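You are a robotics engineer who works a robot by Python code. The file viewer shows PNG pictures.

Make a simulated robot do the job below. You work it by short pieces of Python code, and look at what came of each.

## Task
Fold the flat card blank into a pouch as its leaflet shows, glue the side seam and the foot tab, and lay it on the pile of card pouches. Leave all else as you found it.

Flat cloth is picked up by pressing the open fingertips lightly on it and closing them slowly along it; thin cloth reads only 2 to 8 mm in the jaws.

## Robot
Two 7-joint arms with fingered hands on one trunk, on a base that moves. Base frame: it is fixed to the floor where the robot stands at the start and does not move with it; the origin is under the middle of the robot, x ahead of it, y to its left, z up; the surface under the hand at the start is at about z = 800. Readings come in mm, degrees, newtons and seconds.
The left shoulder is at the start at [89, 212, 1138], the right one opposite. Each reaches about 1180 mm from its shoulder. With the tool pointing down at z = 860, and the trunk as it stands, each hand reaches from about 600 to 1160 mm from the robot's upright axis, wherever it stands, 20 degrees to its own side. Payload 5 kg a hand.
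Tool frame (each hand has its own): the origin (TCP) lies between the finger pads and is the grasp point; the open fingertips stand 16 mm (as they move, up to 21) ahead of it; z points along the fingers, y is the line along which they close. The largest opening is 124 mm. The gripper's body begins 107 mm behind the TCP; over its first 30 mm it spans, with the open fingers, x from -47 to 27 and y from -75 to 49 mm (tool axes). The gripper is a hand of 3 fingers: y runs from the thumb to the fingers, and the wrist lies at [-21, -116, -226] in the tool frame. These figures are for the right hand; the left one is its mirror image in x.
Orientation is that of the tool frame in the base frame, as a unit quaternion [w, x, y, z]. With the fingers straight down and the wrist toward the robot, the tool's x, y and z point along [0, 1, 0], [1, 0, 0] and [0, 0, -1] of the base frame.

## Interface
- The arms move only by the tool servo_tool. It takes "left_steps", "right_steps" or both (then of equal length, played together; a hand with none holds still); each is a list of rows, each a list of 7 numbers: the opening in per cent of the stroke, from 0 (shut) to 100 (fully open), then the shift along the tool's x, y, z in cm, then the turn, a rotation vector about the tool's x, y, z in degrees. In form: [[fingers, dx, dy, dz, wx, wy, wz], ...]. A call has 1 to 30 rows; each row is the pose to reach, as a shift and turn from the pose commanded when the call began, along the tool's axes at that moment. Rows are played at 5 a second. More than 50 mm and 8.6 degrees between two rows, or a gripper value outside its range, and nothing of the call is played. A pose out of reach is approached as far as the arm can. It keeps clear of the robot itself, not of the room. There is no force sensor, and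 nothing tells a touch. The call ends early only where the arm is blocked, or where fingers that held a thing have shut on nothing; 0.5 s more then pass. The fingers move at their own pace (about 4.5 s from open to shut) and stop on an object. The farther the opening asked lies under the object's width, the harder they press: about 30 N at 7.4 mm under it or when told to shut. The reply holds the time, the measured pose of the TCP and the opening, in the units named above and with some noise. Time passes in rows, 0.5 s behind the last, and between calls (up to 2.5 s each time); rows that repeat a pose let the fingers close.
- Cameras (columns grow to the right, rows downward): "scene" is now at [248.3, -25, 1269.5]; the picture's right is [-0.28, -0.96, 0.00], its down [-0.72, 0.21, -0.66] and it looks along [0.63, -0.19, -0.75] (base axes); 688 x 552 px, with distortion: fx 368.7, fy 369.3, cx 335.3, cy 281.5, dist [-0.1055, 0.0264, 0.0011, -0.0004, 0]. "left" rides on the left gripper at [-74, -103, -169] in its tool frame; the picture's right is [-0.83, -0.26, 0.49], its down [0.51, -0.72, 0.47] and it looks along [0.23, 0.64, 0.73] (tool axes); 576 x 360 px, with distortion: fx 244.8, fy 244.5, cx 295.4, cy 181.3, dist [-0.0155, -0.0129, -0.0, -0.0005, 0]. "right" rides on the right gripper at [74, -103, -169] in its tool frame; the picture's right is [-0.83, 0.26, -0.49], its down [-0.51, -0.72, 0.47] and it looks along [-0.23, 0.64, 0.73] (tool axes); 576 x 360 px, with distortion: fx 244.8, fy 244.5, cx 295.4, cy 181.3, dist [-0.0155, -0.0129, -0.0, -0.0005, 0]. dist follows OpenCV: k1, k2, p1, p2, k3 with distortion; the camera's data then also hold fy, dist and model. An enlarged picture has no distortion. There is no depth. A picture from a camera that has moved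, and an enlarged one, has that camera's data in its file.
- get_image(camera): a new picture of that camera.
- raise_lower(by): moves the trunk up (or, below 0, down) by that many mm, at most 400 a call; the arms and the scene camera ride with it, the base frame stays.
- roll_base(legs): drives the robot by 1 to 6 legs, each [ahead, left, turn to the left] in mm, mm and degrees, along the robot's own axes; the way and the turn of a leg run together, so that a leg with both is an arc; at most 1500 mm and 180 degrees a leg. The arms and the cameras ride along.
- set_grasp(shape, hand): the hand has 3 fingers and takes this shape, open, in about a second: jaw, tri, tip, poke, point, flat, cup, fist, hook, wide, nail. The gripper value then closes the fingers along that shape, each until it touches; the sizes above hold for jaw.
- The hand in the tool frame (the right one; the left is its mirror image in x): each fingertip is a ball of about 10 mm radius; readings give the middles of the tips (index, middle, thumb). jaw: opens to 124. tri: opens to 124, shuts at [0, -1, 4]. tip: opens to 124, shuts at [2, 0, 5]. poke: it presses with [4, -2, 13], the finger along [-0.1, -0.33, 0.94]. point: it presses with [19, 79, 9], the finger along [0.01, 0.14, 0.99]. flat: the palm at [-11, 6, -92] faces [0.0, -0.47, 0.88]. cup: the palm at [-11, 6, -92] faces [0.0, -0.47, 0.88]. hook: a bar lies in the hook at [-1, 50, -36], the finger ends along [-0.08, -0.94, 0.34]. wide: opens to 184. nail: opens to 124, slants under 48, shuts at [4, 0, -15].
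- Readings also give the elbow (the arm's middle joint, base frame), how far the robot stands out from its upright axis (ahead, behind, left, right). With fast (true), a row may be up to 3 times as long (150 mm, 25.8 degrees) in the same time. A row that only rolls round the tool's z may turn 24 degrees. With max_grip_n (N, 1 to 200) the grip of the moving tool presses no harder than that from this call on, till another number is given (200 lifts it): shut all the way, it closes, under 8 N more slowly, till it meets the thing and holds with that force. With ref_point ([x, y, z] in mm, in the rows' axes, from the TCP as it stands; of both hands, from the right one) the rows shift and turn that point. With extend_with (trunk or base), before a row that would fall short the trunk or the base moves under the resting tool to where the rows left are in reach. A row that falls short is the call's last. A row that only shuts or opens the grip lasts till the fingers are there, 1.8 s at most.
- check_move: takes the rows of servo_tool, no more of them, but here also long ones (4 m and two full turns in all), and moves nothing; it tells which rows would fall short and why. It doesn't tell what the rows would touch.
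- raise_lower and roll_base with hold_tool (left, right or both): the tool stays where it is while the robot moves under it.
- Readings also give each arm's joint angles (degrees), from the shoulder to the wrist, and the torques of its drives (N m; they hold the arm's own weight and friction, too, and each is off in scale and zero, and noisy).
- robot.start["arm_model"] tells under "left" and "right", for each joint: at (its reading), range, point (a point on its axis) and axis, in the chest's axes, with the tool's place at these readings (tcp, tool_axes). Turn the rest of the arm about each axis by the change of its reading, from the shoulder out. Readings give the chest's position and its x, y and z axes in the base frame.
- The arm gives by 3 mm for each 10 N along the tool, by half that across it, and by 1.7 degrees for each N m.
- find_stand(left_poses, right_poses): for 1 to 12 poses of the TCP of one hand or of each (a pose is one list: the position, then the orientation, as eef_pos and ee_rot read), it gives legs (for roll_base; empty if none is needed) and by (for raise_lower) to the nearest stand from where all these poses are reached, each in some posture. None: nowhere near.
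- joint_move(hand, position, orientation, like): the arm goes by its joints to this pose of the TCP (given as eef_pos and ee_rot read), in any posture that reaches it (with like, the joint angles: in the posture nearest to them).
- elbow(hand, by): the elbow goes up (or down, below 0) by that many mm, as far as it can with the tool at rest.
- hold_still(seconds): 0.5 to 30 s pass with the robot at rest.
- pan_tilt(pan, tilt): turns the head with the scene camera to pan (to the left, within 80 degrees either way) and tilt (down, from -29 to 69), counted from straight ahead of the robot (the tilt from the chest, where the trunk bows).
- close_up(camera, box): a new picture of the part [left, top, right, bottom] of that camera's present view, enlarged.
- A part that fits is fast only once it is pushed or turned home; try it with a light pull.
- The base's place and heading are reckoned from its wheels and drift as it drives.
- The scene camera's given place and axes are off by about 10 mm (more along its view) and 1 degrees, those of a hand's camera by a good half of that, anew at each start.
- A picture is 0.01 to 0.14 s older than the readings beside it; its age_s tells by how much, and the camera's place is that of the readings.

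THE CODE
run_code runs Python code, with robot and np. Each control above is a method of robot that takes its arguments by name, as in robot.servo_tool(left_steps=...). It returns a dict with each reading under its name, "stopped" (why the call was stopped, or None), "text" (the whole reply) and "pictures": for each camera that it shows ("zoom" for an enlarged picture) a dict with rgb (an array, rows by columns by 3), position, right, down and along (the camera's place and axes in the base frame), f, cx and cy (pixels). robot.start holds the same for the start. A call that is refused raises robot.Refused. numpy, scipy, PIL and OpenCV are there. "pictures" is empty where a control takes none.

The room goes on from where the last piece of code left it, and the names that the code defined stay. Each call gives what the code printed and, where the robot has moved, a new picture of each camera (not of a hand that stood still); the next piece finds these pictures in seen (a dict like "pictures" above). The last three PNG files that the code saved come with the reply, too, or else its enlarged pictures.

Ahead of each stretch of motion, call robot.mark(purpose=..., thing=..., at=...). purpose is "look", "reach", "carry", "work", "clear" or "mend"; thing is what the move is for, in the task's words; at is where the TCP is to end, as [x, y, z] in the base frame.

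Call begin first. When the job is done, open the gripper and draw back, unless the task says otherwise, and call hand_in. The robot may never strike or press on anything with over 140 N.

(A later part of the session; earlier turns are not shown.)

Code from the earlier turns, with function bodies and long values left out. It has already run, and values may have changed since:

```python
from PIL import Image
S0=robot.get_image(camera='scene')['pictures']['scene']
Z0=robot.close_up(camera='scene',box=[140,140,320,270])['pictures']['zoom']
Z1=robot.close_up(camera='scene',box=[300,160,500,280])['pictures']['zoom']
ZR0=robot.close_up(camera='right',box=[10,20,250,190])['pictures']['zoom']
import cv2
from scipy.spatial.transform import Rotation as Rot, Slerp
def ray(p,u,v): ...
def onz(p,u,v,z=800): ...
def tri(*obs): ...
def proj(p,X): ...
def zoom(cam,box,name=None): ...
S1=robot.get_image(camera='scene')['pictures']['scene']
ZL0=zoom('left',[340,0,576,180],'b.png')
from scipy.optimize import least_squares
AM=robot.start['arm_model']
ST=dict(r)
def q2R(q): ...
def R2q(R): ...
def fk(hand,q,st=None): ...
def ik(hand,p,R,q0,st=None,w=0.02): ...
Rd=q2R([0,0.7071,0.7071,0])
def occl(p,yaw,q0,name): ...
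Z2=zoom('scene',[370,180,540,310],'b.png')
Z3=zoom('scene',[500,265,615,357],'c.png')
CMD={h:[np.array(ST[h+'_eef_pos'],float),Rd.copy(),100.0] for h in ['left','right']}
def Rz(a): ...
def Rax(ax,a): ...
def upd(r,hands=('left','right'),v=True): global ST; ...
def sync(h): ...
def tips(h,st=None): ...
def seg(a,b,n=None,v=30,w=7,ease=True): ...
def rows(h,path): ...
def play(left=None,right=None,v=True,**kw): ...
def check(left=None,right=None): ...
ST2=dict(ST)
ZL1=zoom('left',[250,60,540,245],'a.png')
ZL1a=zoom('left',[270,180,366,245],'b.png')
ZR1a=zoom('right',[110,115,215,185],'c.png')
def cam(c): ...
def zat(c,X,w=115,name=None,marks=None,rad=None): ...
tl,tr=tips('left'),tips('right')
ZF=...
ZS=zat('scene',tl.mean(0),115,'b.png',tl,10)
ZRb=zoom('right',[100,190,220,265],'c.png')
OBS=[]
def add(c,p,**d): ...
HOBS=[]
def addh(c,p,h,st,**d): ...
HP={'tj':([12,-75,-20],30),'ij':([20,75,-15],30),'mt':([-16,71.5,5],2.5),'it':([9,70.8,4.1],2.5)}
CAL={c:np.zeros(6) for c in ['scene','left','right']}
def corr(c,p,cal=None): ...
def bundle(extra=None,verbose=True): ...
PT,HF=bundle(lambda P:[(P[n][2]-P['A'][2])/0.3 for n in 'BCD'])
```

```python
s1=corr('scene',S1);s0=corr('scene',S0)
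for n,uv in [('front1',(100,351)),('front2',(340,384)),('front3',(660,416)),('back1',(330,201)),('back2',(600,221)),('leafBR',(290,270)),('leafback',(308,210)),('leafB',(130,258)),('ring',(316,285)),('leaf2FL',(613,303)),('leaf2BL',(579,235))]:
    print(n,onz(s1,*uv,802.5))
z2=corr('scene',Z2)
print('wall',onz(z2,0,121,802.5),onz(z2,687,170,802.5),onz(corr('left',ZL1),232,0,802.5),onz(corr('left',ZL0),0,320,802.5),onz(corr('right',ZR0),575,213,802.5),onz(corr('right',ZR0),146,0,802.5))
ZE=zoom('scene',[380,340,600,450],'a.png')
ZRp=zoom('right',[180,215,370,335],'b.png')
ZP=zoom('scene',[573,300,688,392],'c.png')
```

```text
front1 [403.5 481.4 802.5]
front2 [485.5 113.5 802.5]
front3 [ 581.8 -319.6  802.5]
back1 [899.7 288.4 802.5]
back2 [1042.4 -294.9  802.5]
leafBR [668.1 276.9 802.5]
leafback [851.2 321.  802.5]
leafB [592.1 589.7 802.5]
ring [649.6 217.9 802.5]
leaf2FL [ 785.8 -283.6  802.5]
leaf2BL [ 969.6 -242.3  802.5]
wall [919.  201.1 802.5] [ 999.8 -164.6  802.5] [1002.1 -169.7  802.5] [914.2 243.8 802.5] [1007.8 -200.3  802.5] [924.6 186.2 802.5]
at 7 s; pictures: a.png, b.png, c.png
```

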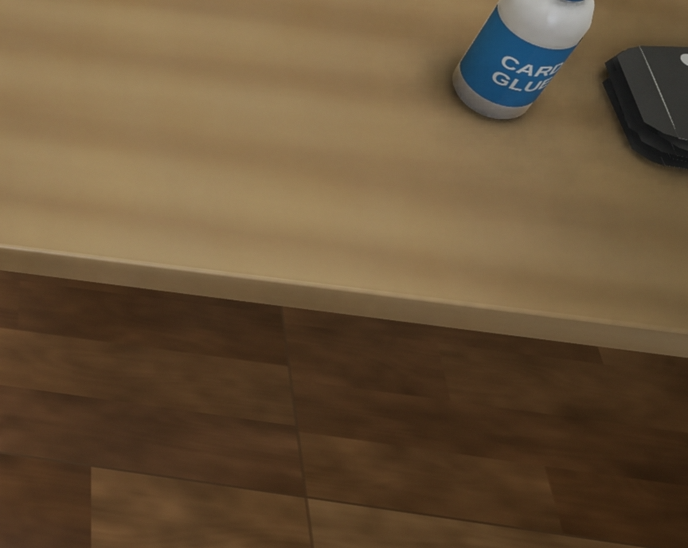

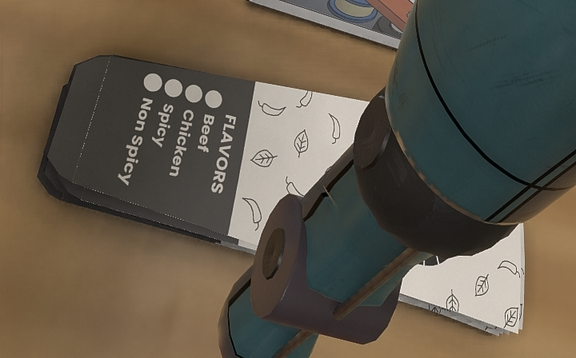

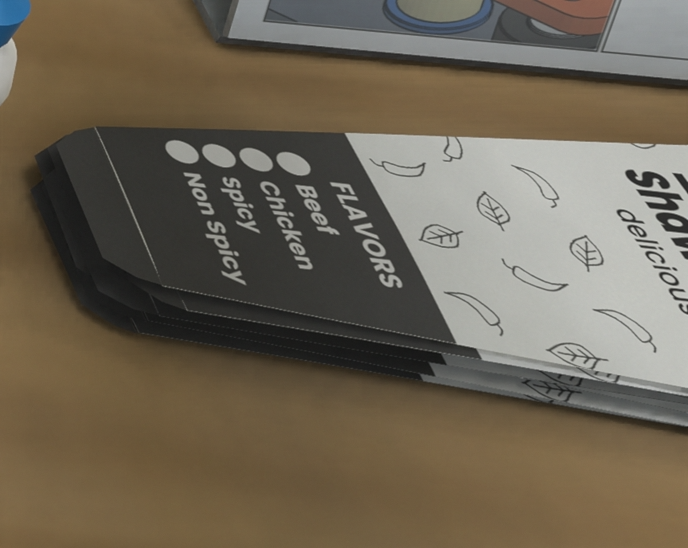

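```python
ze=corr('scene',ZE);e1,e2=onz(ze,0,246,802.5),onz(ze,687,330,802.5);print(e1,e2,np.degrees(np.arctan2(*(e2-e1)[[0,1]]*[1,-1])))
zp,zrp,z1=corr('scene',ZP),corr('right',ZRp),corr('scene',Z1)
print('foot far',tri((zp,96,128),(zrp,108,56),(z1,207,291)))
print('foot near',tri((zp,162,285),(zrp,74,196),(z1,264,357)))
print('beef',tri((zp,293,163),(zrp,212,99),(z1,293,265)))
print('top near',tri((zrp,518,331),(z1,650,231)))
for z in [815,818]:
    print([onz(z1,*uv,z) for uv in [(207,291),(264,357),(515,135),(650,231)]])
# bottle profile
z3=corr('scene',Z3);N=PT['N']
def prof(p,u,v):
    o,d=ray(p,u,v);t=((N-o)[:2]@d[:2])/(d[:2]@d[:2]);X=o+t*d;return round(np.linalg.norm((X-N)[:2]),1),round(X[2],1)
print([prof(z1,*uv) for uv in [(103,202),(110,201),(97,243),(117,243),(83,250),(131,248),(84,270),(131,268),(69,295),(148,295),(69,320),(148,320),(73,395),(148,395)]])
im=Z1['rgb'].copy()
for zz,rr in [(802.5,19),(813,19),(862,19),(874,19),(888,11.5),(898,11.5),(926,1.6)]:
    for a in np.linspace(0,6.28,40):
        u=proj(z1,[N[0]+rr*np.cos(a),N[1]+rr*np.sin(a),zz]);im[int(u[1]),int(u[0])]=[255,0,0]
Image.fromarray(im[180:440,30:200]).resize((510,780)).save('a.png')
```

```text
[495.2  58.8 802.5] [ 561.9 -239.1  802.5] 12.619271165402306
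foot far (array([ 709. , -226.5,  823.8]), [0.3, 0.5, 0.5])
foot near (array([ 651.4, -238.5,  824.2]), [2.1, 4.1, 2.0])
beef (array([ 714.2, -279.6,  823.7]), [0.1, 0.6, 0.5])
top near (array([ 678.5, -480.9,  823.1]), [0.3, 0.3])
[array([ 718.5, -231. ,  815. ]), array([ 660.7, -240.9,  815. ]), array([ 794.3, -463.4,  815. ]), array([ 686.4, -488.8,  815. ])]
[array([ 715.3, -229.7,  818. ]), array([ 657.9, -239.5,  818. ]), array([ 790.6, -460.5,  818. ]), array([ 683.5, -485.7,  818. ])]
[(np.float64(1.4), np.float64(925.8)), (np.float64(1.7), np.float64(926.3)), (np.float64(4.6), np.float64(903.1)), (np.float64(4.5), np.float64(902.8)), (np.float64(11.1), np.float64(899.4)), (np.float64(10.9), np.float64(900.0)), (np.float64(11.1), np.float64(887.5)), (np.float64(10.9), np.float64(888.2)), (np.float64(18.7), np.float64(872.8)), (np.float64(19.0), np.float64(871.9)), (np.float64(19.3), np.float64(857.0)), (np.float64(19.1), np.float64(855.9)), (np.float64(19.3), np.float64(804.9)), (np.float64(19.6), np.float64(803.8))]
at 7 s; pictures: a.png
```

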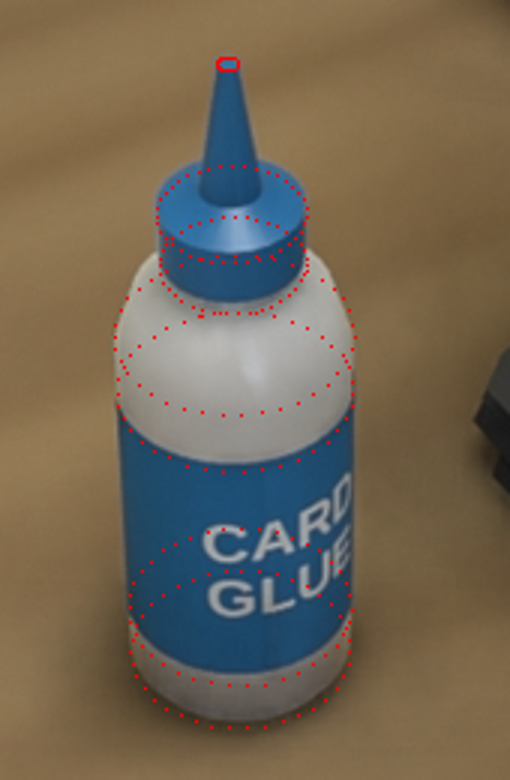

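```python
TA=12.6;U=Rz(TA)[:,0];V=Rz(TA)[:,1];EZ=np.array([0,0,1.]);ZT=802.5
def T(u,v,h=0): return u*U+v*V+(ZT+h)*EZ
def toT(X): X=np.array(X,float);return np.stack([X@U,X@V,X[...,2]-ZT],-1)
O0=(PT['A']+PT['B'])/2;O0[2]=ZT;d=(PT['C']+PT['D'])/2-O0;TH0=np.degrees(np.arctan2(d[1],d[0]))
BL={n:Rz(-TH0)@(PT[n]-O0) for n in PT if n!='N'};print(TH0,BL)
BOT=PT['N'].copy();print('bottle',toT(BOT))
outline=['A','E','F','C','D','H','G','B','T2','T1']
O1=T(496-45,-135);TH1=TA
cc=np.array([156,8,0.])
def ss(t): t=np.clip(t,0,1);return 3*t*t-2*t**3
def bpose(t):
    c=(O0+Rz(TH0)@cc)*(1-t)+(O1+Rz(TH1)@cc)*t
    a=np.clip((t-0.08)/0.92,0,1);a=0.6*a+0.4*ss(a)
    th=TH0+(TH1-TH0)*a
    return c-Rz(th)@cc,th
def pdist(P,c):
    return min(np.linalg.norm(a+np.clip((c-a)@(b-a)/((b-a)@(b-a)),0,1)*(b-a)-c) for a,b in zip(P,np.roll(P,-1,0)))
TL=np.array(ST['left_fingertips'])
def holdpose(O,th,lean,h):
    R=Rz(th)@Rax([1,0,0],-lean)@Rax([0,1,0],-1.1)@Rd
    tp=TL@R.T
    # level thumb and lowest finger
    k=np.argmin(tp[:2,2]);a=np.degrees((tp[k,2]-tp[2,2])/143)
    R=Rax(Rz(th)[:,1],a)@R;tp=TL@R.T
    p=O+Rz(th)@cc;p[2]=ZT+10+h-tp[:,2].min()
    return [p,R,100]
q=np.array(ST['left_joint angles'])
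for p,R,g in seg(CMD['left'],holdpose(O0,TH0,0,20)): q,e=ik('left',p,R,q)
for t in np.linspace(0,1,11):
    O,th=bpose(t);P=toT([O+Rz(th)@BL[n] for n in outline])[:,:2]
    p,R,g=holdpose(O,th,15*ss(t),0);q,e=ik('left',p,R,q);pts=fk('left',q)[2]
    print(round(t,1),'wall',round(940-P[:,0].max()),'ring',round(pdist(P,np.array([681.5,71]))-18),'bot',round(pdist(P,toT(BOT)[:2])-19),q,round(e,1),'elb',pts[3],'wr',toT(pts[5]))
check(left=[holdpose(O0,TH0,0,20)]+[holdpose(*bpose(t),15*ss(t),0) for t in np.linspace(0,1,6)])
```

```text
-95.75663235719605 {'A': array([-0.1, 28.5,  0.6]), 'B': array([  0.1, -28.5,   0.8]), 'C': array([244.7,  55. ,   0.5]), 'D': array([244.2, -55. ,   0.6]), 'E': array([-11.9,  83.9,   4.3]), 'F': array([221.2, 161.7,   7.7]), 'G': array([ 23.9, -49. ,   4.8]), 'H': array([235.5, -71.7,   4.8]), 'T1': array([-17.8,  20.8,   4.5]), 'T2': array([-17.8, -20.4,   4.8])}
bottle [ 619.5 -302.5  123.5]
0.0 wall 10 ring 165 bot 72 [117.1  24.  -91.5  70.1 118.1 -61.3 -59.4] 0.0 elb [ 537.1  373.7 1087.2] wr [ 862.7 -110.2  236.7]
0.1 wall 27 ring 144 bot 59 [117.4  26.7 -92.4  75.5 117.  -59.  -55.4] 0.0 elb [ 529.3  394.5 1090.1] wr [ 841.8 -100.   236.5]
0.2 wall 32 ring 105 bot 47 [118.8  30.5 -95.   83.3 112.9 -52.  -42.2] 0.0 elb [ 517.1  423.8 1100.5] wr [808.8 -83.5 235.9]
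0.3 wall 37 ring 75 bot 39 [121.2  34.  -98.8  91.2 106.  -44.6 -24.3] 0.0 elb [ 504.1  450.2 1116.2] wr [771.9 -67.  234.9]
0.4 wall 49 ring 64 bot 38 [ 123.5   37.1 -102.3   98.9   93.6  -39.    -0.4] 0.0 elb [ 490.9  472.7 1130.7] wr [731.3 -52.1 233.4]
0.5 wall 68 ring 42 bot 42 [ 122.4   40.2 -101.4  106.5   75.4  -40.    27.6] 0.0 elb [ 476.3  493.8 1123.9] wr [687.3 -40.4 231.4]
0.6 wall 98 ring 63 bot 49 [118.8  42.7 -97.8 113.6  58.9 -46.8  52.7] 0.0 elb [ 462.5  510.  1102.8] wr [641.4 -33.4 229. ]
0.7 wall 137 ring 79 bot 56 [115.2  43.9 -94.8 119.9  46.9 -56.3  73. ] 0.0 elb [ 453.6  517.8 1082.5] wr [595.6 -31.7 226.6]
0.8 wall 181 ring 73 bot 64 [112.5  43.8 -93.  125.2  39.1 -67.   89.2] 0.0 elb [ 451.1  517.3 1066.1] wr [552.2 -35.  224.4]
0.9 wall 219 ring 51 bot 73 [110.5  42.7 -92.2 129.5  34.4 -77.6 101.7] 0.0 elb [ 454.1  510.2 1052.7] wr [513.6 -41.5 222.7]
1.0 wall 244 ring 27 bot 83 [109.1  41.2 -91.9 132.7  32.2 -87.1 111. ] 0.0 elb [ 459.7  499.7 1042. ] wr [480.9 -48.7 222.1]
every row is in reach
left fingertips at the last pose, as now bent (base frame): [[690.0, 14.0, 820.0], [685.0, 38.0, 813.0], [549.0, -9.0, 813.0]]
at 7 s; pictures: scene
```

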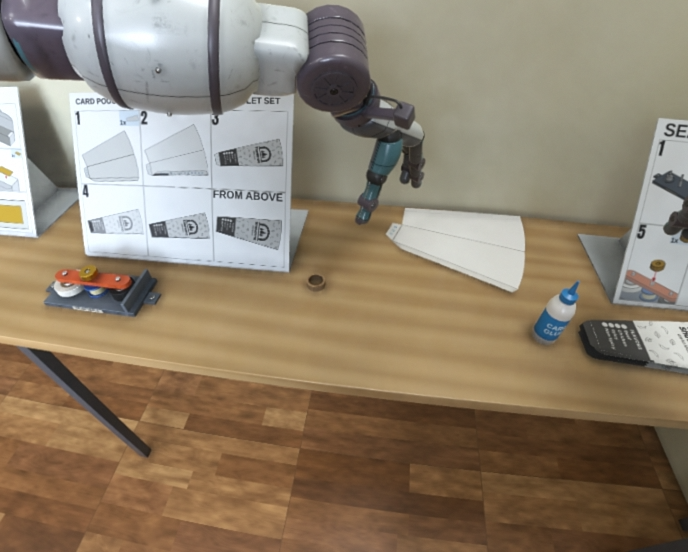

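```python
def spline(keys,n):
    # smooth path through poses [p,R,g]
    from scipy.interpolate import PchipInterpolator as PI
    P=np.array([k[0] for k in keys],float);Rs=Rot.from_matrix([k[1] for k in keys])
    dd=np.maximum(np.linalg.norm(np.diff(P,axis=0),axis=1)/35,np.degrees((Rs[1:]*Rs[:-1].inv()).magnitude())/7)+0.3
    s=np.r_[0,np.cumsum(dd)];s/=s[-1]
    if n is None: n=int(np.ceil(dd.sum()*1.25))
    t=np.arange(1,n+1)/n;t=np.clip(0.5*t+0.5*ss(t),0,1)
    return [[p,R,float(g)] for p,R,g in zip(PI(s,P)(t),Slerp(s,Rs)(t).as_matrix(),np.interp(t,s,[k[2] for k in keys]))]
hp=holdpose(O0,TH0,0,6)
robot.mark(purpose='reach',thing='flat card blank',at=hp[0].round().tolist())
upd(robot.pan_tilt(pan=0,tilt=48),v=False)
r=play(left=spline([CMD['left'],holdpose(O0,TH0,0,45),hp],None))
ST3=dict(ST)
ZL2=zoom('left',[200,90,520,360],'a.png')
ZS2=zat('scene',hp[0],190,'b.png')
ZR2=zoom('right',[10,0,250,190],'c.png')
```

```text
t 11.6 stopped None
left [832.9, -37.6, 822.2] err [ 0.2 -0.9  0.1] [0.2 0.  0.1] gap 123.7 q [118.1, 24.1, -92.3, 70.6, 118.7, -61.1, -58.8] elb [539.0, 377.6, 1093.5]
   tips [[-8.8, 70.9, 4.3], [16.1, 71.4, 5.0], [0.3, -71.5, 2.2]] tau [43.52, -0.93, 17.81, 1.43, 1.13, 0.61, 0.36]
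at 12 s; pictures: scene, left, a.png, b.png, c.png
```

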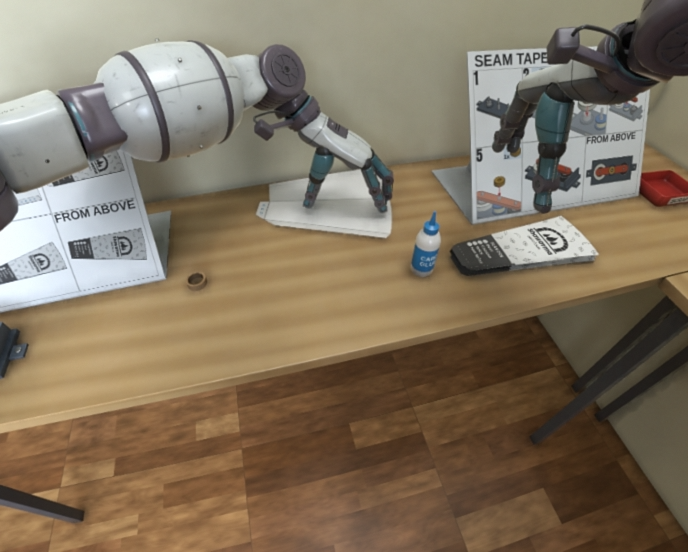

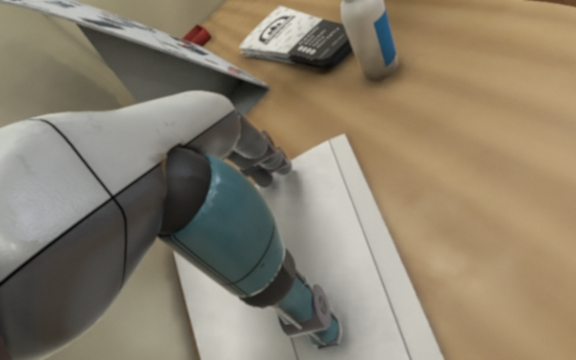

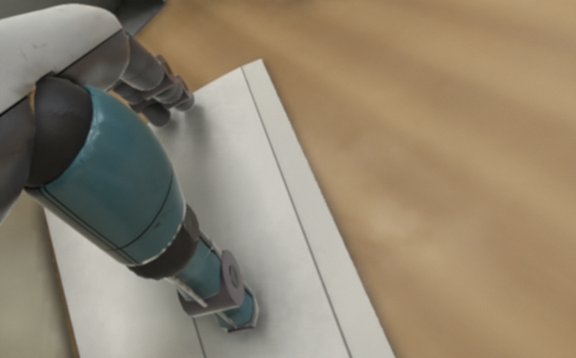

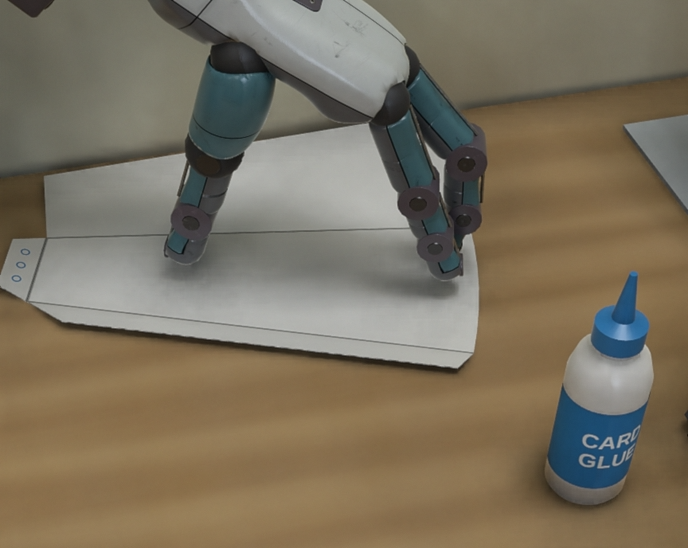

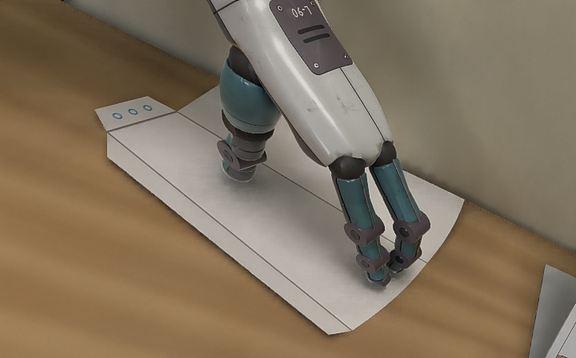

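```python
hp=holdpose(O0,TH0,0,-2)
robot.mark(purpose='reach',thing='flat card blank',at=hp[0].round().tolist())
r=play(left=seg(CMD['left'],hp,n=3))
print(tips('left'))
```

```text
t 12.7 stopped None
left [831.0, -36.5, 814.7] err [-1.7  0.2  0.6] [0.1 0.1 0.1] gap 123.7 q [117.5, 24.3, -92.1, 70.7, 118.4, -60.7, -59.1] elb [537.4, 374.6, 1087.1]
   tips [[-8.8, 70.9, 4.3], [16.3, 71.4, 5.2], [0.3, -71.5, 2.2]] tau [42.49, -0.59, 17.05, 1.02, 1.02, 0.35, 0.36]
[[ 815.3 -106.3  811.7]
 [ 840.2 -109.2  810.8]
 [ 838.3   34.6  811.2]]
at 13 s; pictures: scene, left
```

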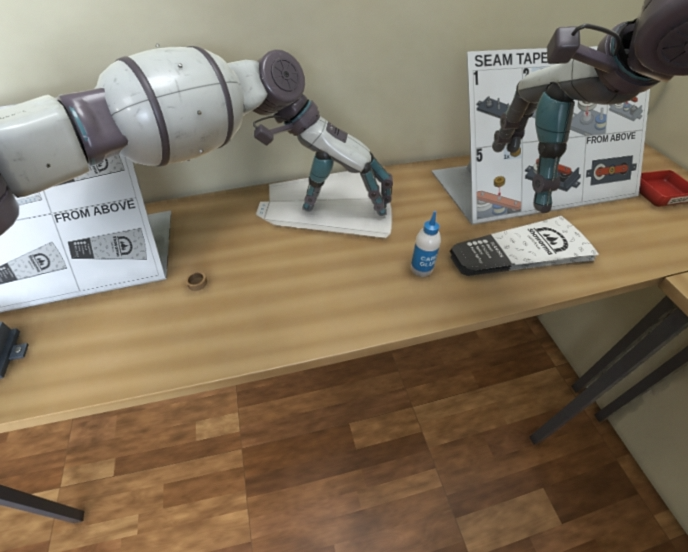

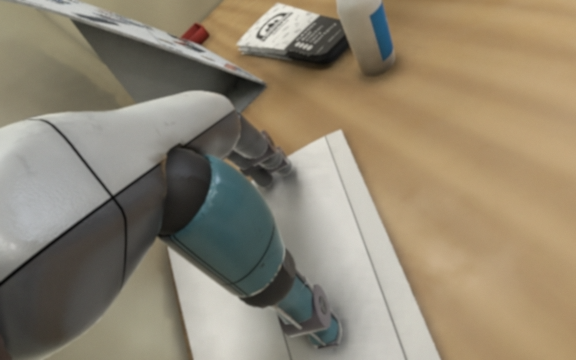

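```python
robot.mark(purpose='carry',thing='flat card blank',at=holdpose(O1,TH1,15,-5)[0].round().tolist())
path=[holdpose(O0,TH0,0,-5)]+[holdpose(*bpose(t),15*ss(t),-5) for t in [0.005,0.02,0.045,0.08,0.12,0.16,0.2,0.24,0.275,0.3]]
r=play(left=path)
print(tips('left'))
def overlay(c,pts,box=None,name=None,X=None,w=200,closed=True,dots=None):
    if box is None:
        p=corr(c,cam(c));H,W=p['rgb'].shape[:2];u=proj(p,X if X is not None else np.mean(pts,0));h=w*H/W
        l=int(np.clip(u[0]-w/2,0,W-w));t=int(np.clip(u[1]-h/2,0,H-h));box=[l,t,l+w,t+h]
    z0=zoom(c,box);z=corr(c,z0);im=z['rgb'].copy()
    for P in pts:
        u=proj(z,P)
        if np.abs(u).max()<5000: cv2.circle(im,(int(round(u[0])),int(round(u[1]))),2,(255,0,0),-1)
    if name: Image.fromarray(im).save(name)
    z['raw']=z0;z['im']=im
    return z
def blank(O,th): return np.array([O+Rz(th)@BL[n] for n in outline])
z=overlay('scene',blank(*bpose(0.3)),name='a.png',w=240)
```

```text
t 15.4 stopped None
left [767.9, -23.8, 814.6] err [-1.  -0.6  3. ] [-0.2 -0.2 -0.4] gap 116.7 q [121.6, 34.1, -99.5, 91.4, 106.6, -43.9, -24.9] elb [505.3, 450.8, 1116.6]
   tips [[-8.8, 70.9, 4.3], [14.6, 72.6, 4.4], [0.3, -71.5, 2.2]] tau [37.08, 0.09, 16.14, 0.12, 0.53, 0.24, 0.4]
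[[778.4 -94.6 813. ]
 [801.4 -89.9 811.6]
 [748.8  45.  810.2]]
at 16 s; pictures: scene, left, a.png
```

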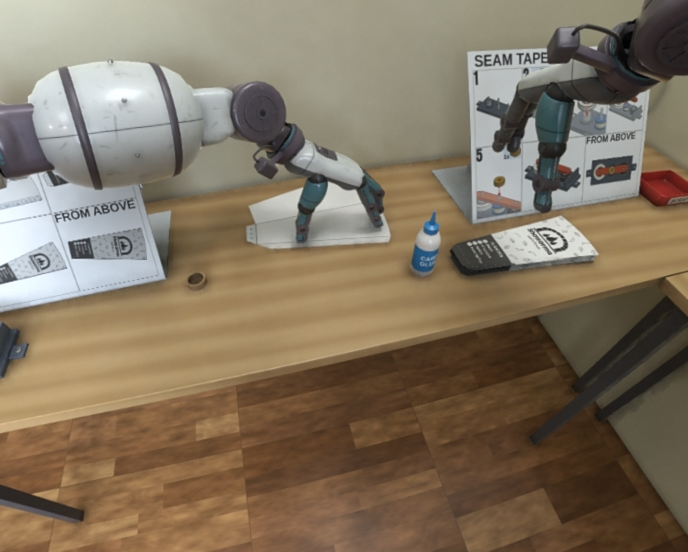

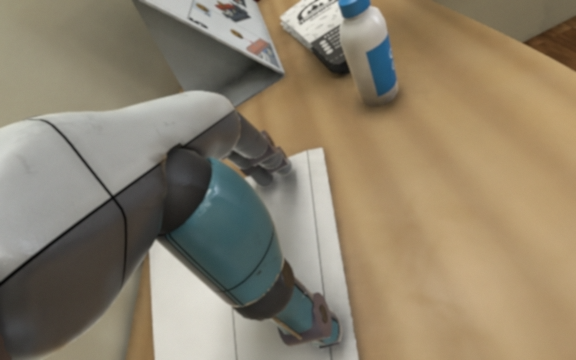

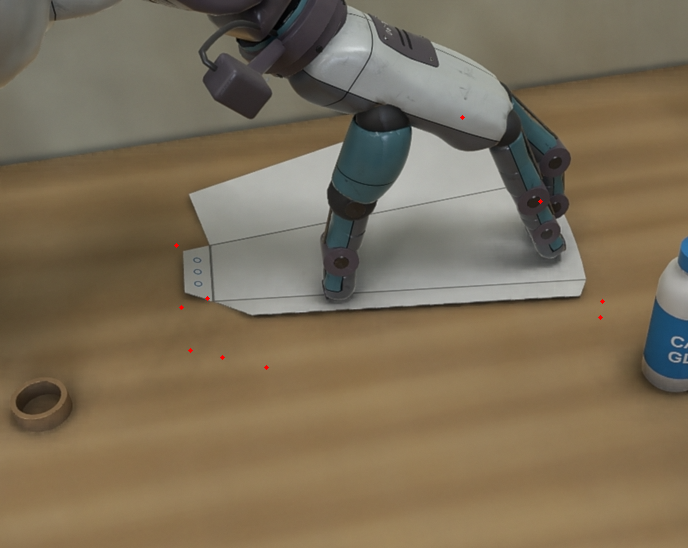

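```python
ST4=dict(ST)
def fitpose(obs,zs=803):
    def f(x):
        O=np.array([x[0],x[1],zs-0.6]);return np.concatenate([proj(p,O+Rz(x[2])@BL[n])-uv for p,n,uv in obs])
    s=least_squares(f,[700,0,-30]);return np.array([s.x[0],s.x[1],ZT]),s.x[2],s.fun
Oa,tha,res=fitpose([(z,'A',(210,245)),(z,'B',(212,301)),(z,'E',(189,195)),(z,'D',(585,280)),(z,'G',(252,315)),(z,'H',(580,295))]);print(Oa,tha,res,bpose(0.3))
print((tips('left')-Oa)@Rz(tha));print((tips('left',ST3)-O0)@Rz(TH0))
zat('scene',tips('left')[2]+[0,25,0],115,'a.png');zat('right',tips('left')[2],96,'b.png');zat('right',tips('left')[1],96,'c.png')
# gravity fit
def jac(h,q):
    m=AM[h];R=np.eye(3);ax=[];Rs=[]
    for i in range(7):
        a=np.array(m['axis'][i]);a=a/np.linalg.norm(a);ax.append(R@a);R=R@Rot.from_rotvec(a*np.radians(q[i]-m['at'][i])).as_matrix();Rs.append(R)
    C=np.array(ST['chest axes']).T;P,Rt,pts=fk(h,q)
    return P,np.array(ax)@C.T,pts,[C@R for R in Rs]
P,ax,pts,_=jac('left',ST['left_joint angles'])
for k in [1,2]: print(np.round([ax[i]@np.cross(tips('left')[k]-pts[i],-EZ)/1000 for i in range(7)],3).tolist())
```

```text
[769.6 132.7 802.5] -81.03915806246034 [-0.6  0.9  1.2  0.6  0.1 -0.3  0.2  0.6 -1.1 -1.2  0.1 -0.5] (array([718.2, 124.6, 802.5]), np.float64(-73.95973437953211))
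[[225.8 -26.7  10.5]
 [224.8  -3.3   9.1]
 [ 83.4 -34.2   7.7]]
[[227.8  -0.4  16.6]
 [228.3  24.5  15.8]
 [ 85.4   8.4  16.4]]
[-0.713, 0.01, -0.65, -0.028, -0.073, -0.168, -0.004]
[-0.66, 0.006, -0.509, -0.018, -0.046, -0.035, -0.019]
at 18 s; pictures: a.png, b.png, c.png
```

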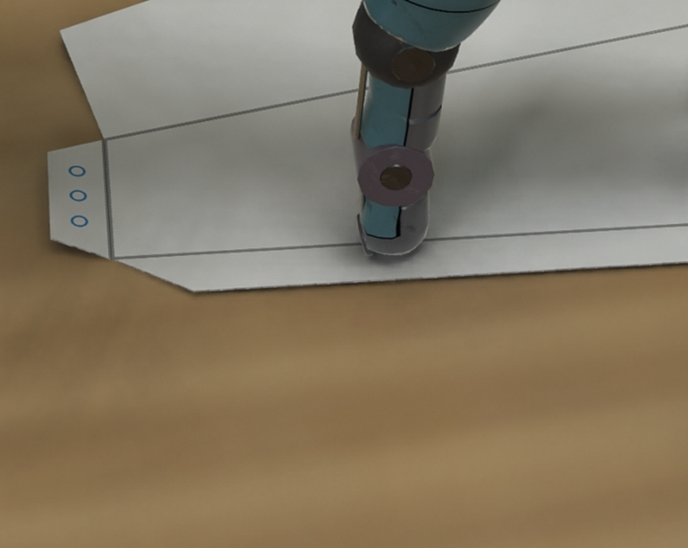

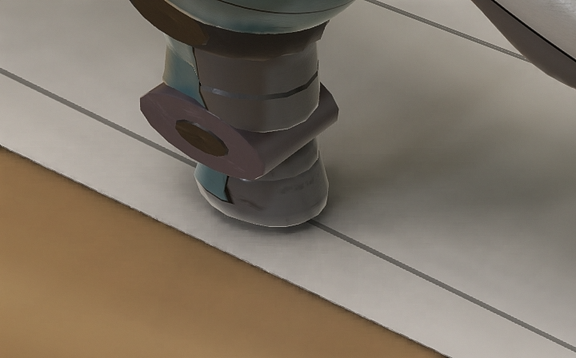

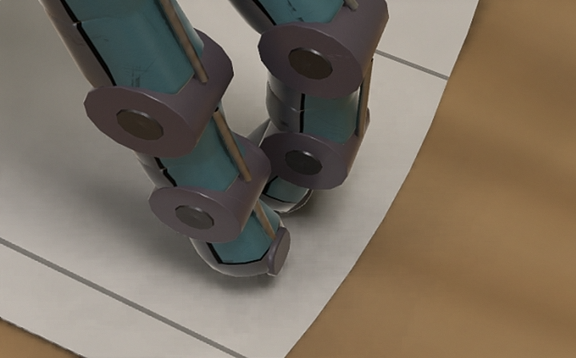

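```python
FREE={'left':[([77.1,43.0,-24.1,119.5,42.8,-102.1,37.5],[29.4,10.43,13.21,6.35,-0.7,1.25,0.34]),
([145.8,62.1,-112.3,119.6,64.4,-63.7,64.9],[27.23,-7.99,18.32,-2.37,-0.81,0.65,0.35]),
(ST2['left_joint angles'],ST2['left_joint torques']),(ST3['left_joint angles'],ST3['left_joint torques'])],
'right':[(ST2['right_joint angles'],ST2['right_joint torques']),(ST3['right_joint angles'],ST3['right_joint torques'])]}
def reg(h,q):
    P,ax,pts,Rs=jac(h,q);Rt=fk(h,q)[1];cols=[]
    for X,k in [(pts[2],2),(pts[3],3),(pts[4],4),(pts[5],5),(pts[6],6)]:
        cols.append([ax[i]@np.cross(X-pts[i],EZ)*9.81e-3 if i<k else 0 for i in range(7)])
    for j in range(3):
        d=Rt[:,j]*100*(-1 if (j==0 and h=='left') else 1)
        cols.append([ax[i]@np.cross(d,EZ)*9.81e-3 for i in range(7)])
    off=np.zeros((7,14));off[:,(0 if h=='left' else 7):(7 if h=='left' else 14)]=np.eye(7)
    return np.hstack([np.array(cols).T,off])
SIG=np.array([.7,.6,.35,.3,.07,.06,.04])
def gfit():
    global GP
    A=np.vstack([reg(h,q)/SIG[:,None] for h in FREE for q,t in FREE[h]]);b=np.concatenate([np.array(t)/SIG for h in FREE for q,t in FREE[h]])
    Pm=np.diag(np.r_[np.ones(8)*0.1,1/SIG/1.5,1/SIG/1.5])
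    GP=np.linalg.lstsq(np.vstack([A,Pm]),np.r_[b,np.zeros(22)],rcond=None)[0]
    return ((A@GP-b).reshape(-1,7)*SIG).round(2).tolist()
print(gfit(),GP.round(2).tolist())
def force(h,X,st=None):
    st=st or ST;q=st[h+'_joint angles'];d=np.array(st[h+'_joint torques'])-reg(h,q)@GP
    P,ax,pts,_=jac(h,q);J=np.array([-np.cross(ax[i],X-pts[i])/1000 for i in range(7)])
    F=np.linalg.lstsq(J/SIG[:,None],d/SIG,rcond=None)[0]
    return F,d.round(2).tolist(),(d-J@F).round(2).tolist()
for a in [0,0.25,0.5,0.75,1]: print(a,force('left',tips('left')[1]*a+tips('left')[2]*(1-a)))
for t in [0.12,0.14,0.16,0.18]:
    p,R,g=holdpose(*bpose(t),15*ss(0.3),0);print(t,((TL@R.T+p)-O0)@Rz(TH0))
```

```text
[[0.01, 1.83, 0.43, -0.61, 0.05, -0.03, -0.01], [0.53, -1.56, -0.22, 0.14, -0.11, 0.13, -0.03], [0.29, -0.14, 0.12, 1.01, -0.01, -0.06, -0.0], [0.78, 0.27, -0.44, -0.59, 0.05, -0.06, -0.03], [-0.62, -1.17, 0.25, -0.35, -0.01, -0.03, 0.0], [-1.05, -1.59, 0.04, -0.49, 0.08, 0.07, -0.04]] [-7.71, 5.02, 3.67, 1.18, 0.85, 0.25, 1.08, -1.28, -3.63, -0.92, 0.25, 0.11, 0.03, 0.03, 0.18, 3.75, 6.22, -0.66, 1.9, -0.16, -0.1, 0.08]
0 (array([ 2.5, -2.4,  3.2]), [-3.19, 0.75, -2.69, -0.23, -0.05, -0.9, 0.16], [-0.27, -0.45, -0.0, -0.61, -0.06, 0.0, 0.09])
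0.25 (array([ 2.3, -2. ,  3.1]), [-3.19, 0.75, -2.69, -0.23, -0.05, -0.9, 0.16], [-0.34, -0.16, -0.06, -0.67, -0.04, 0.01, 0.12])
0.5 (array([ 1.9, -1.6,  3.1]), [-3.19, 0.75, -2.69, -0.23, -0.05, -0.9, 0.16], [-0.42, 0.07, -0.12, -0.66, 0.0, 0.01, 0.15])
0.75 (array([ 1.5, -1.3,  3.1]), [-3.19, 0.75, -2.69, -0.23, -0.05, -0.9, 0.16], [-0.51, 0.23, -0.17, -0.58, 0.06, 0.0, 0.18])
1 (array([ 1.1, -1. ,  3.2]), [-3.19, 0.75, -2.69, -0.23, -0.05, -0.9, 0.16], [-0.58, 0.35, -0.18, -0.45, 0.12, -0.01, 0.19])
0.12 [[224.5 -23.1  12.1]
 [223.7   1.7  10. ]
 [ 81.8 -21.7  10. ]]
0.14 [[224.2 -25.3  12.1]
 [222.6  -0.5  10. ]
 [ 81.5 -28.1  10. ]]
0.16 [[223.8 -27.3  12.1]
 [221.4  -2.6  10. ]
 [ 81.3 -34.7  10. ]]
0.18 [[223.3 -29.3  12.1]
 [220.1  -4.6  10. ]
 [ 81.1 -41.4  10. ]]
at 18 s; pictures: none, as the robot has not moved
```

```python
relp=Rz(-tha)@(CMD['left'][0]-Oa);relR=Rz(-tha)@CMD['left'][1]
def bpose2(t):
    c=(Oa+Rz(tha)@cc)*(1-t)+(O1+Rz(TH1)@cc)*t;th=tha+(TH1-tha)*t
    return c-Rz(th)@cc,th
def hp2(t):
    O,th=bpose2(t);return [O+Rz(th)@relp,Rz(th)@relR,100]
for t in np.linspace(0,1,11):
    P=toT(blank(*bpose2(t)))[:,:2];print(round(t,1),'wall',round(940-P[:,0].max()),'ring',round(pdist(P,np.array([681.5,71]))-18),'bot',round(pdist(P,toT(BOT)[:2])-19))
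r=play(left=[hp2(t) for t in [0.02,0.06,0.11,0.16,0.21,0.26,0.29,0.3]])
print(tips('left'),force('left',tips('left')[1:].mean(0)))
z=overlay('scene',blank(*bpose2(0.3)),name='a.png',w=240)
```

```text
0.0 wall 13 ring 102 bot 62
0.1 wall 20 ring 77 bot 56
0.2 wall 31 ring 68 bot 53
0.3 wall 46 ring 58 bot 52
0.4 wall 66 ring 39 bot 53
0.5 wall 91 ring 56 bot 54
0.6 wall 119 ring 72 bot 56
0.7 wall 152 ring 76 bot 60
0.8 wall 188 ring 69 bot 66
0.9 wall 221 ring 50 bot 74
1.0 wall 244 ring 27 bot 83
t 22.4 stopped None
left [719.6, -29.3, 815.8] err [-0.1  0.4  4.2] [ 0.1 -0.4 -0.2] gap 111.9 q [129.6, 36.7, -110.2, 109.2, 66.7, -38.1, 40.2] elb [491.0, 470.0, 1166.2]
   tips [[-8.8, 70.9, 4.3], [15.5, 71.1, 4.4], [-3.5, -67.4, 1.7]] tau [33.04, -0.81, 15.26, 0.43, -0.19, 0.54, 0.47]
[[762.4 -86.6 814. ]
 [780.  -69.9 812.7]
 [670.3  16.7 812.3]] (array([ 0.9, -0.1,  4.8]), [-3.87, 0.92, -3.07, 0.8, 0.15, -0.62, 0.22], [-0.5, 1.18, -0.12, 0.24, -0.14, -0.05, 0.26])
at 23 s; pictures: scene, left, a.png
```

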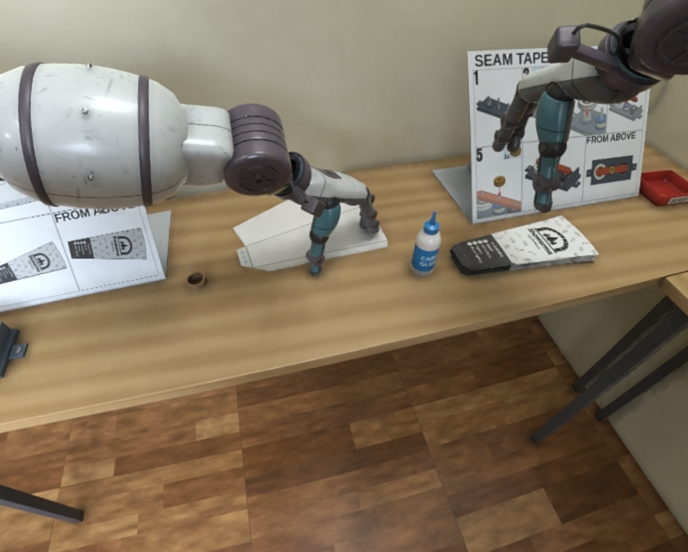

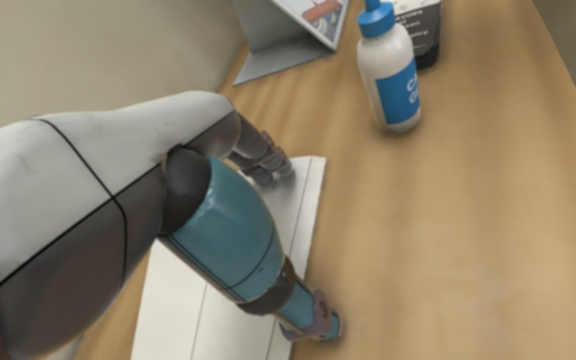

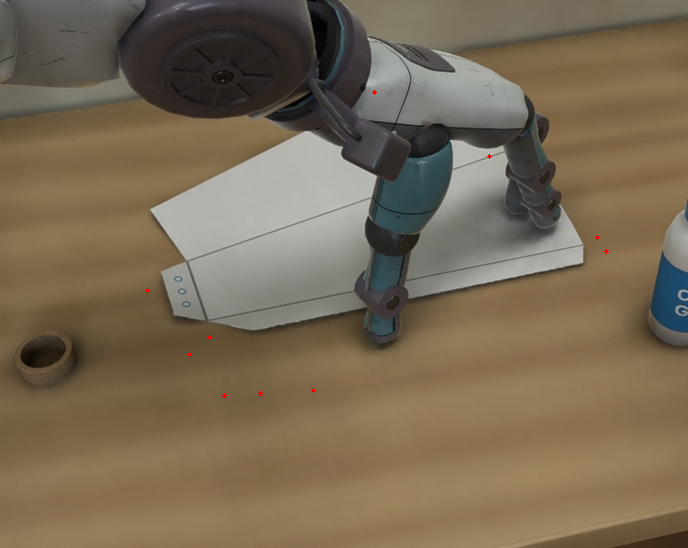

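```python
ST5=dict(ST)
Ob,thb,res=fitpose([(z,'A',(187,261)),(z,'B',(206,321)),(z,'E',(150,209)),(z,'D',(583,245)),(z,'G',(251,330)),(z,'H',(583,263)),(z,'T1',(161,272)),(z,'T2',(174,316))]);print(Ob,thb,res,bpose2(0.3))
print((tips('left')-Ob)@Rz(thb));print((tips('left',ST4)-Oa)@Rz(tha))
zat('scene',tips('left')[2]+[0,25,0],115,'a.png');zat('right',tips('left')[2],96,'b.png');zat('right',tips('left')[1],96,'c.png');
```

```text
[709.2 138.5 802.5] -70.00627521222758 [-0.7  0.6  0.6  0.   0.5  0.5 -0.2  1.7  0.8 -1.3  0.  -1.  -0.7  0.2 -0.4 -0.4] (array([646.9, 108.1, 802.5]), np.float64(-52.94741064372224))
[[229.7 -27.   11.5]
 [220.1  -4.7  10.2]
 [101.1 -78.3   9.8]]
[[225.8 -26.7  10.5]
 [224.8  -3.3   9.1]
 [ 83.4 -34.2   7.7]]
at 23 s; pictures: a.png, b.png, c.png
```

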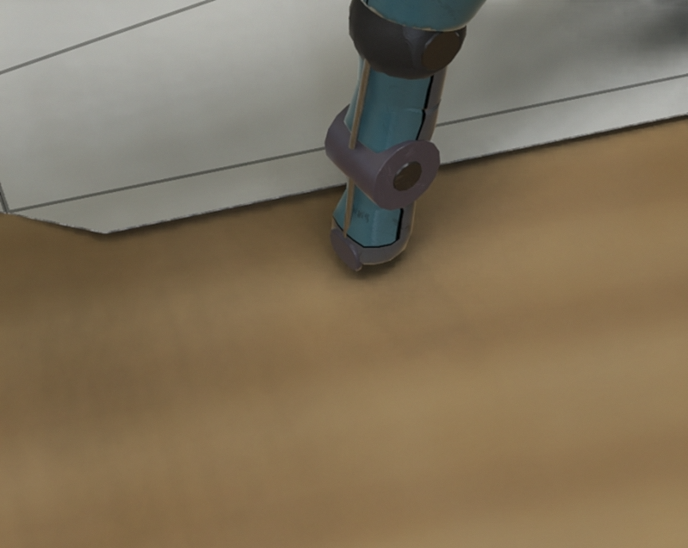

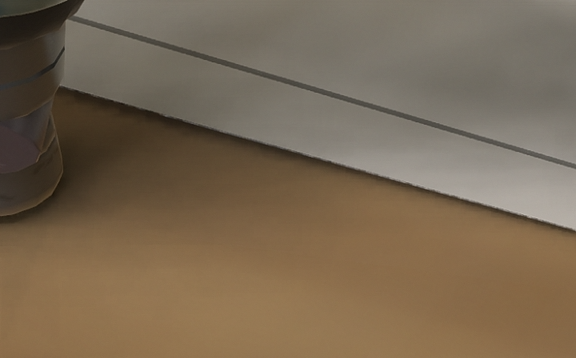

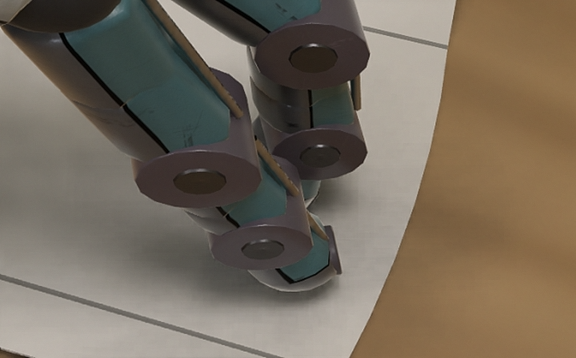

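```python
def feat(st,n,h='left'): return np.array(st[h+'_eef_pos'])+q2R(st[h+'_ee_rot'])@(HF[n]*([-1,1,1] if h=='left' else 1))
t4=tips('left',ST4);t5=tips('left',ST5)
a4=zat('scene',t4[2]+[0,25,0],115);b4=zat('right',t4[2],96);c4=zat('right',t4[1],96)
a5=zat('scene',t5[2]+[0,25,0],115);c5=zat('right',t5[1],96)
def miss(c,p,uv,X):
    o,d=ray(corr(c,p),*uv);return (o+d*((X-o)@d)-X)
print('3 tj',miss('scene',ZS2,(191,221),feat(ST3,'tj')),miss('right',ZR2,(228,159),feat(ST3,'tj')))
print('3 ij',miss('scene',ZS2,(436,248),feat(ST3,'ij')),miss('right',ZR2,(363,261),feat(ST3,'ij')))
print('4 tj',miss('scene',a4,(396,177),feat(ST4,'tj')),miss('right',b4,(202,137),feat(ST4,'tj')))
print('4 ij',miss('right',c4,(196,216),feat(ST4,'ij')))
print('5 tj',miss('scene',a5,(407,175),feat(ST5,'tj')))
print('5 ij',miss('right',c5,(263,250),feat(ST5,'ij')))
d5=zat('scene',t5[0],115,'a.png');b5=zat('right',t5[2]+[-5,10,18],96,'b.png');e5=zat('left',t5[2],130,'c.png')
for s in [ST2,ST3,ST4,ST5]: print(fk('left',s['left_joint angles'],s)[0]-s['left_eef_pos'],s['chest position'],s['robot x, y, heading'])
```

```text
3 tj [-0.8 -3.8 -1.5] [-2.5 -3.6 -4.5]
3 ij [-2.3 -5.4 -1.8] [-0.8 -2.4 -1.4]
4 tj [-0.3 -2.  -0.6] [ 0.  -1.3 -1. ]
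4 ij [ 0.8 -5.5 -1.4]
5 tj [-1.6  0.3 -1.6]
5 ij [ 0.1 -2.9 -1. ]
[-0.1 -1.2  0.8] [71.8, 0.1, 1150.0] [-3.1, 2.3, -0.0]
[-1.1  0.4 -1. ] [72.3, 0.5, 1148.6] [-3.1, 2.3, -0.0]
[-0.1  0.5  0.2] [71.8, 0.5, 1148.7] [-3.1, 2.3, -0.0]
[-0.8  0.1 -0.9] [71.9, 0.7, 1148.1] [-3.1, 2.3, -0.0]
at 23 s; pictures: a.png, b.png, c.png
```

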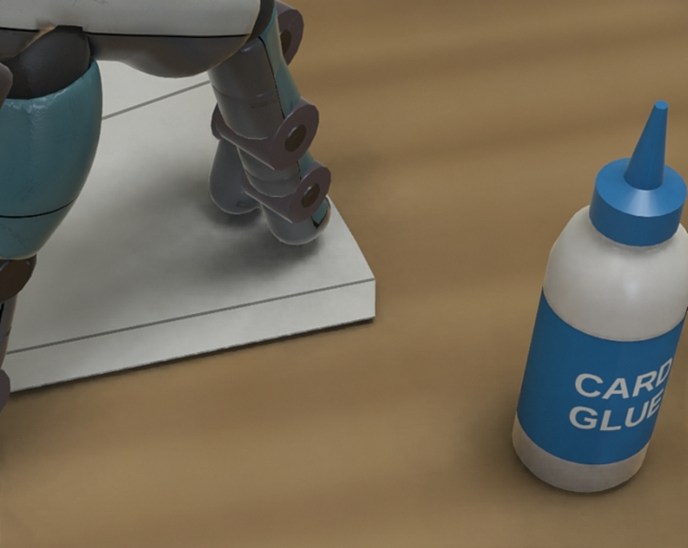

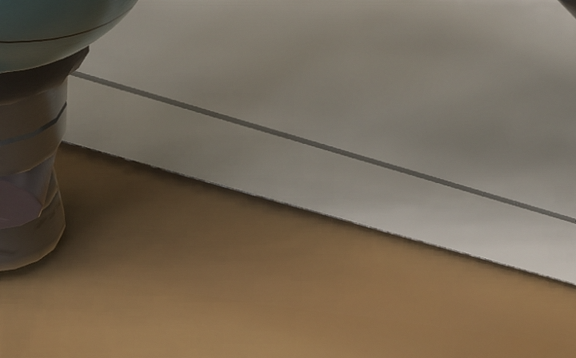

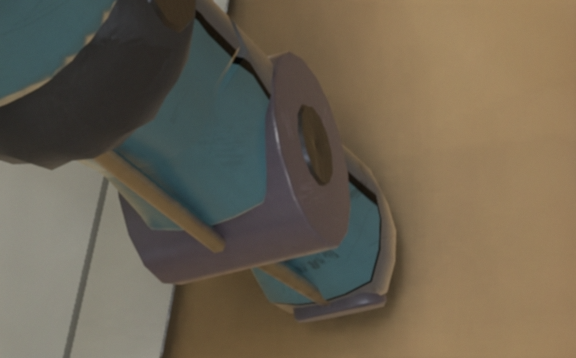

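```python
for t in np.arange(0,0.31,0.03):
    p,R,g=hp2(t);tp=TL@R.T+p;O,th=bpose2(t)
    print(round(t,2),O[:2],round(th,1),'mid',tp[1,:2],'in final blank',((tp-Ob)@Rz(thb))[:,:2].ravel())
print(Ob,thb)
print('thumb joint ray now',miss('left',e5,(314,145),feat(ST5,'tj'))@q2R(ST5['left_ee_rot']))
zz=corr('scene',d5);print(onz(zz,375,279,803.1),onz(zz,375,319,803.1),blank(Ob,thb)[4:6])
```

```text
0.0 [769.6 132.7] -81.0 mid [804.  -87.5] in final blank [242.5 -13.  244.7  11.8 101.1   5.9]
0.03 [756.7 131.8] -78.2 mid [801.8 -86.5] in final blank [242.  -14.7 243.   10.1  99.8  -2.8]
0.06 [743.9 130.5] -75.4 mid [799.6 -85.3] in final blank [241.3 -16.4 241.1   8.5  98.7 -11.4]
0.09 [731.2 128.9] -72.6 mid [797.4 -83.9] in final blank [240.5 -17.9 239.1   6.9  97.8 -20. ]
0.12 [718.6 126.9] -69.8 mid [795.2 -82.4] in final blank [239.5 -19.4 236.9   5.3  97.1 -28.4]
0.15 [706.2 124.6] -67.0 mid [793.  -80.7] in final blank [238.4 -20.8 234.6   3.8  96.6 -36.8]
0.18 [693.9 121.9] -64.2 mid [790.7 -78.8] in final blank [237.1 -22.1 232.    2.2  96.2 -45. ]
0.21 [681.9 118.9] -61.4 mid [788.3 -76.8] in final blank [235.6 -23.3 229.4   0.7  96.  -53.2]
0.24 [670.  115.6] -58.6 mid [785.9 -74.7] in final blank [233.9 -24.5 226.5  -0.8  96.  -61.2]
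0.27 [658.3 112. ] -55.8 mid [783.4 -72.4] in final blank [232.1 -25.7 223.5  -2.4  96.1 -69. ]
0.3 [646.9 108.1] -52.9 mid [780.9 -70. ] in final blank [230.  -26.8 220.4  -3.9  96.4 -76.8]
[709.2 138.5 802.5] -70.00627521222758
thumb joint ray now [ 0.8 -2.1  0.2]
[ 742.6 -110.   803.1] [ 724.8 -107.9  803.1] [[ 741.  -109.8  803.1]
 [ 722.4 -107.4  807.3]]
at 23 s; pictures: none, as the robot has not moved
```

```python
O1=T(463,-80);TH1=TA-15
cc=np.array([141,2,0.])
def bpose3(t):
    c=(Ob+Rz(thb)@cc)*(1-t)+(O1+Rz(TH1)@cc)*t-V*25*np.sin(np.pi*t);th=thb+(TH1-thb)*t
    return c-Rz(th)@cc,th
def hold2(O,th,zt,zf,lean=0):
    R=Rz(th)@Rax([1,0,0],-lean)@Rd;tp=TL@R.T
    a=np.degrees(((tp[1,2]-tp[2,2])-(zf-zt))/143)
    R=Rax(Rz(th)[:,1],a)@R;tp=TL@R.T
    p=O+Rz(th)@cc;p[2]=zt-tp[2,2]
    return [p,R,100]
for t in np.linspace(0,1,11):
    P=toT(blank(*bpose3(t)))[:,:2];print(round(t,1),'wall',round(940-P[:,0].max()),'ring',round(pdist(P,np.array([681.5,71]))-18),'bot',round(pdist(P,toT(BOT)[:2])-19))
robot.mark(purpose='mend',thing='flat card blank',at=hold2(Ob,thb,807,809)[0].round().tolist())
c=CMD['left']
r=play(left=spline([c,[c[0]+[0,0,16],c[1],100],hold2(Ob,thb,822,824),hold2(Ob,thb,806.5,809)],8))
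print(tips('left'),force('left',tips('left')[1:].mean(0)))
robot.mark(purpose='carry',thing='flat card blank',at=hold2(O1,TH1,807,809)[0].round().tolist())
r=play(left=[hold2(*bpose3(t),806.5,809) for t in [0.02,0.06,0.11,0.16,0.21,0.26,0.29,0.3]])
print(tips('left'),force('left',tips('left')[1:].mean(0)))
z=overlay('scene',blank(*bpose3(0.3)),name='a.png',w=260)
```

```text
0.0 wall 29 ring 60 bot 55
0.1 wall 37 ring 61 bot 49
0.2 wall 48 ring 63 bot 45
0.3 wall 62 ring 49 bot 43
0.4 wall 78 ring 47 bot 41
0.5 wall 96 ring 62 bot 41
0.6 wall 117 ring 74 bot 43
0.7 wall 140 ring 77 bot 49
0.8 wall 165 ring 71 bot 58
0.9 wall 192 ring 57 bot 71
1.0 wall 221 ring 36 bot 86
t 25.3 stopped None
left [757.5, 6.0, 813.6] err [-1.8 -0.6  2.3] [0.  0.  0.2] gap 123.9 q [125.6, 38.1, -105.7, 97.7, 100.6, -37.4, -16.8] elb [488.8, 479.7, 1145.6]
   tips [[-8.8, 70.9, 4.3], [15.7, 72.2, 5.8], [0.1, -72.9, 1.8]] tau [36.41, -1.67, 15.68, -0.41, 0.17, 0.93, 0.29]
[[773.7 -63.7 811.9]
 [797.2 -56.5 810.4]
 [732.5  74.4 809.1]] (array([-1.2,  0.8,  5.3]), [-2.08, -0.39, -2.98, -0.2, -0.32, -0.3, -0.04], [1.13, -0.06, -0.37, 0.18, -0.04, 0.01, 0.03])
t 27.4 stopped None
left [718.8, -9.1, 814.6] err [-0.2  0.3  3.3] [ 0.1  0.3 -0.4] gap 118.4 q [131.8, 38.0, -113.1, 110.0, 68.0, -35.8, 34.6] elb [482.4, 479.0, 1179.4]
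   tips [[-8.8, 70.9, 4.3], [15.7, 72.2, 5.8], [-0.4, -72.1, 1.9]] tau [32.2, -2.6, 14.93, 0.98, -0.05, 1.19, 0.5]
[[757.6 -69.2 812.7]
 [777.2 -54.6 811.1]
 [672.3  45.9 810.3]] (array([-0.1,  3. ,  6.6]), [-4.18, -0.43, -3.18, 1.61, 0.14, -0.03, 0.17], [0.03, 1.48, -0.42, 0.71, -0.19, 0.01, 0.12])
at 27 s; pictures: scene, left, a.png
```

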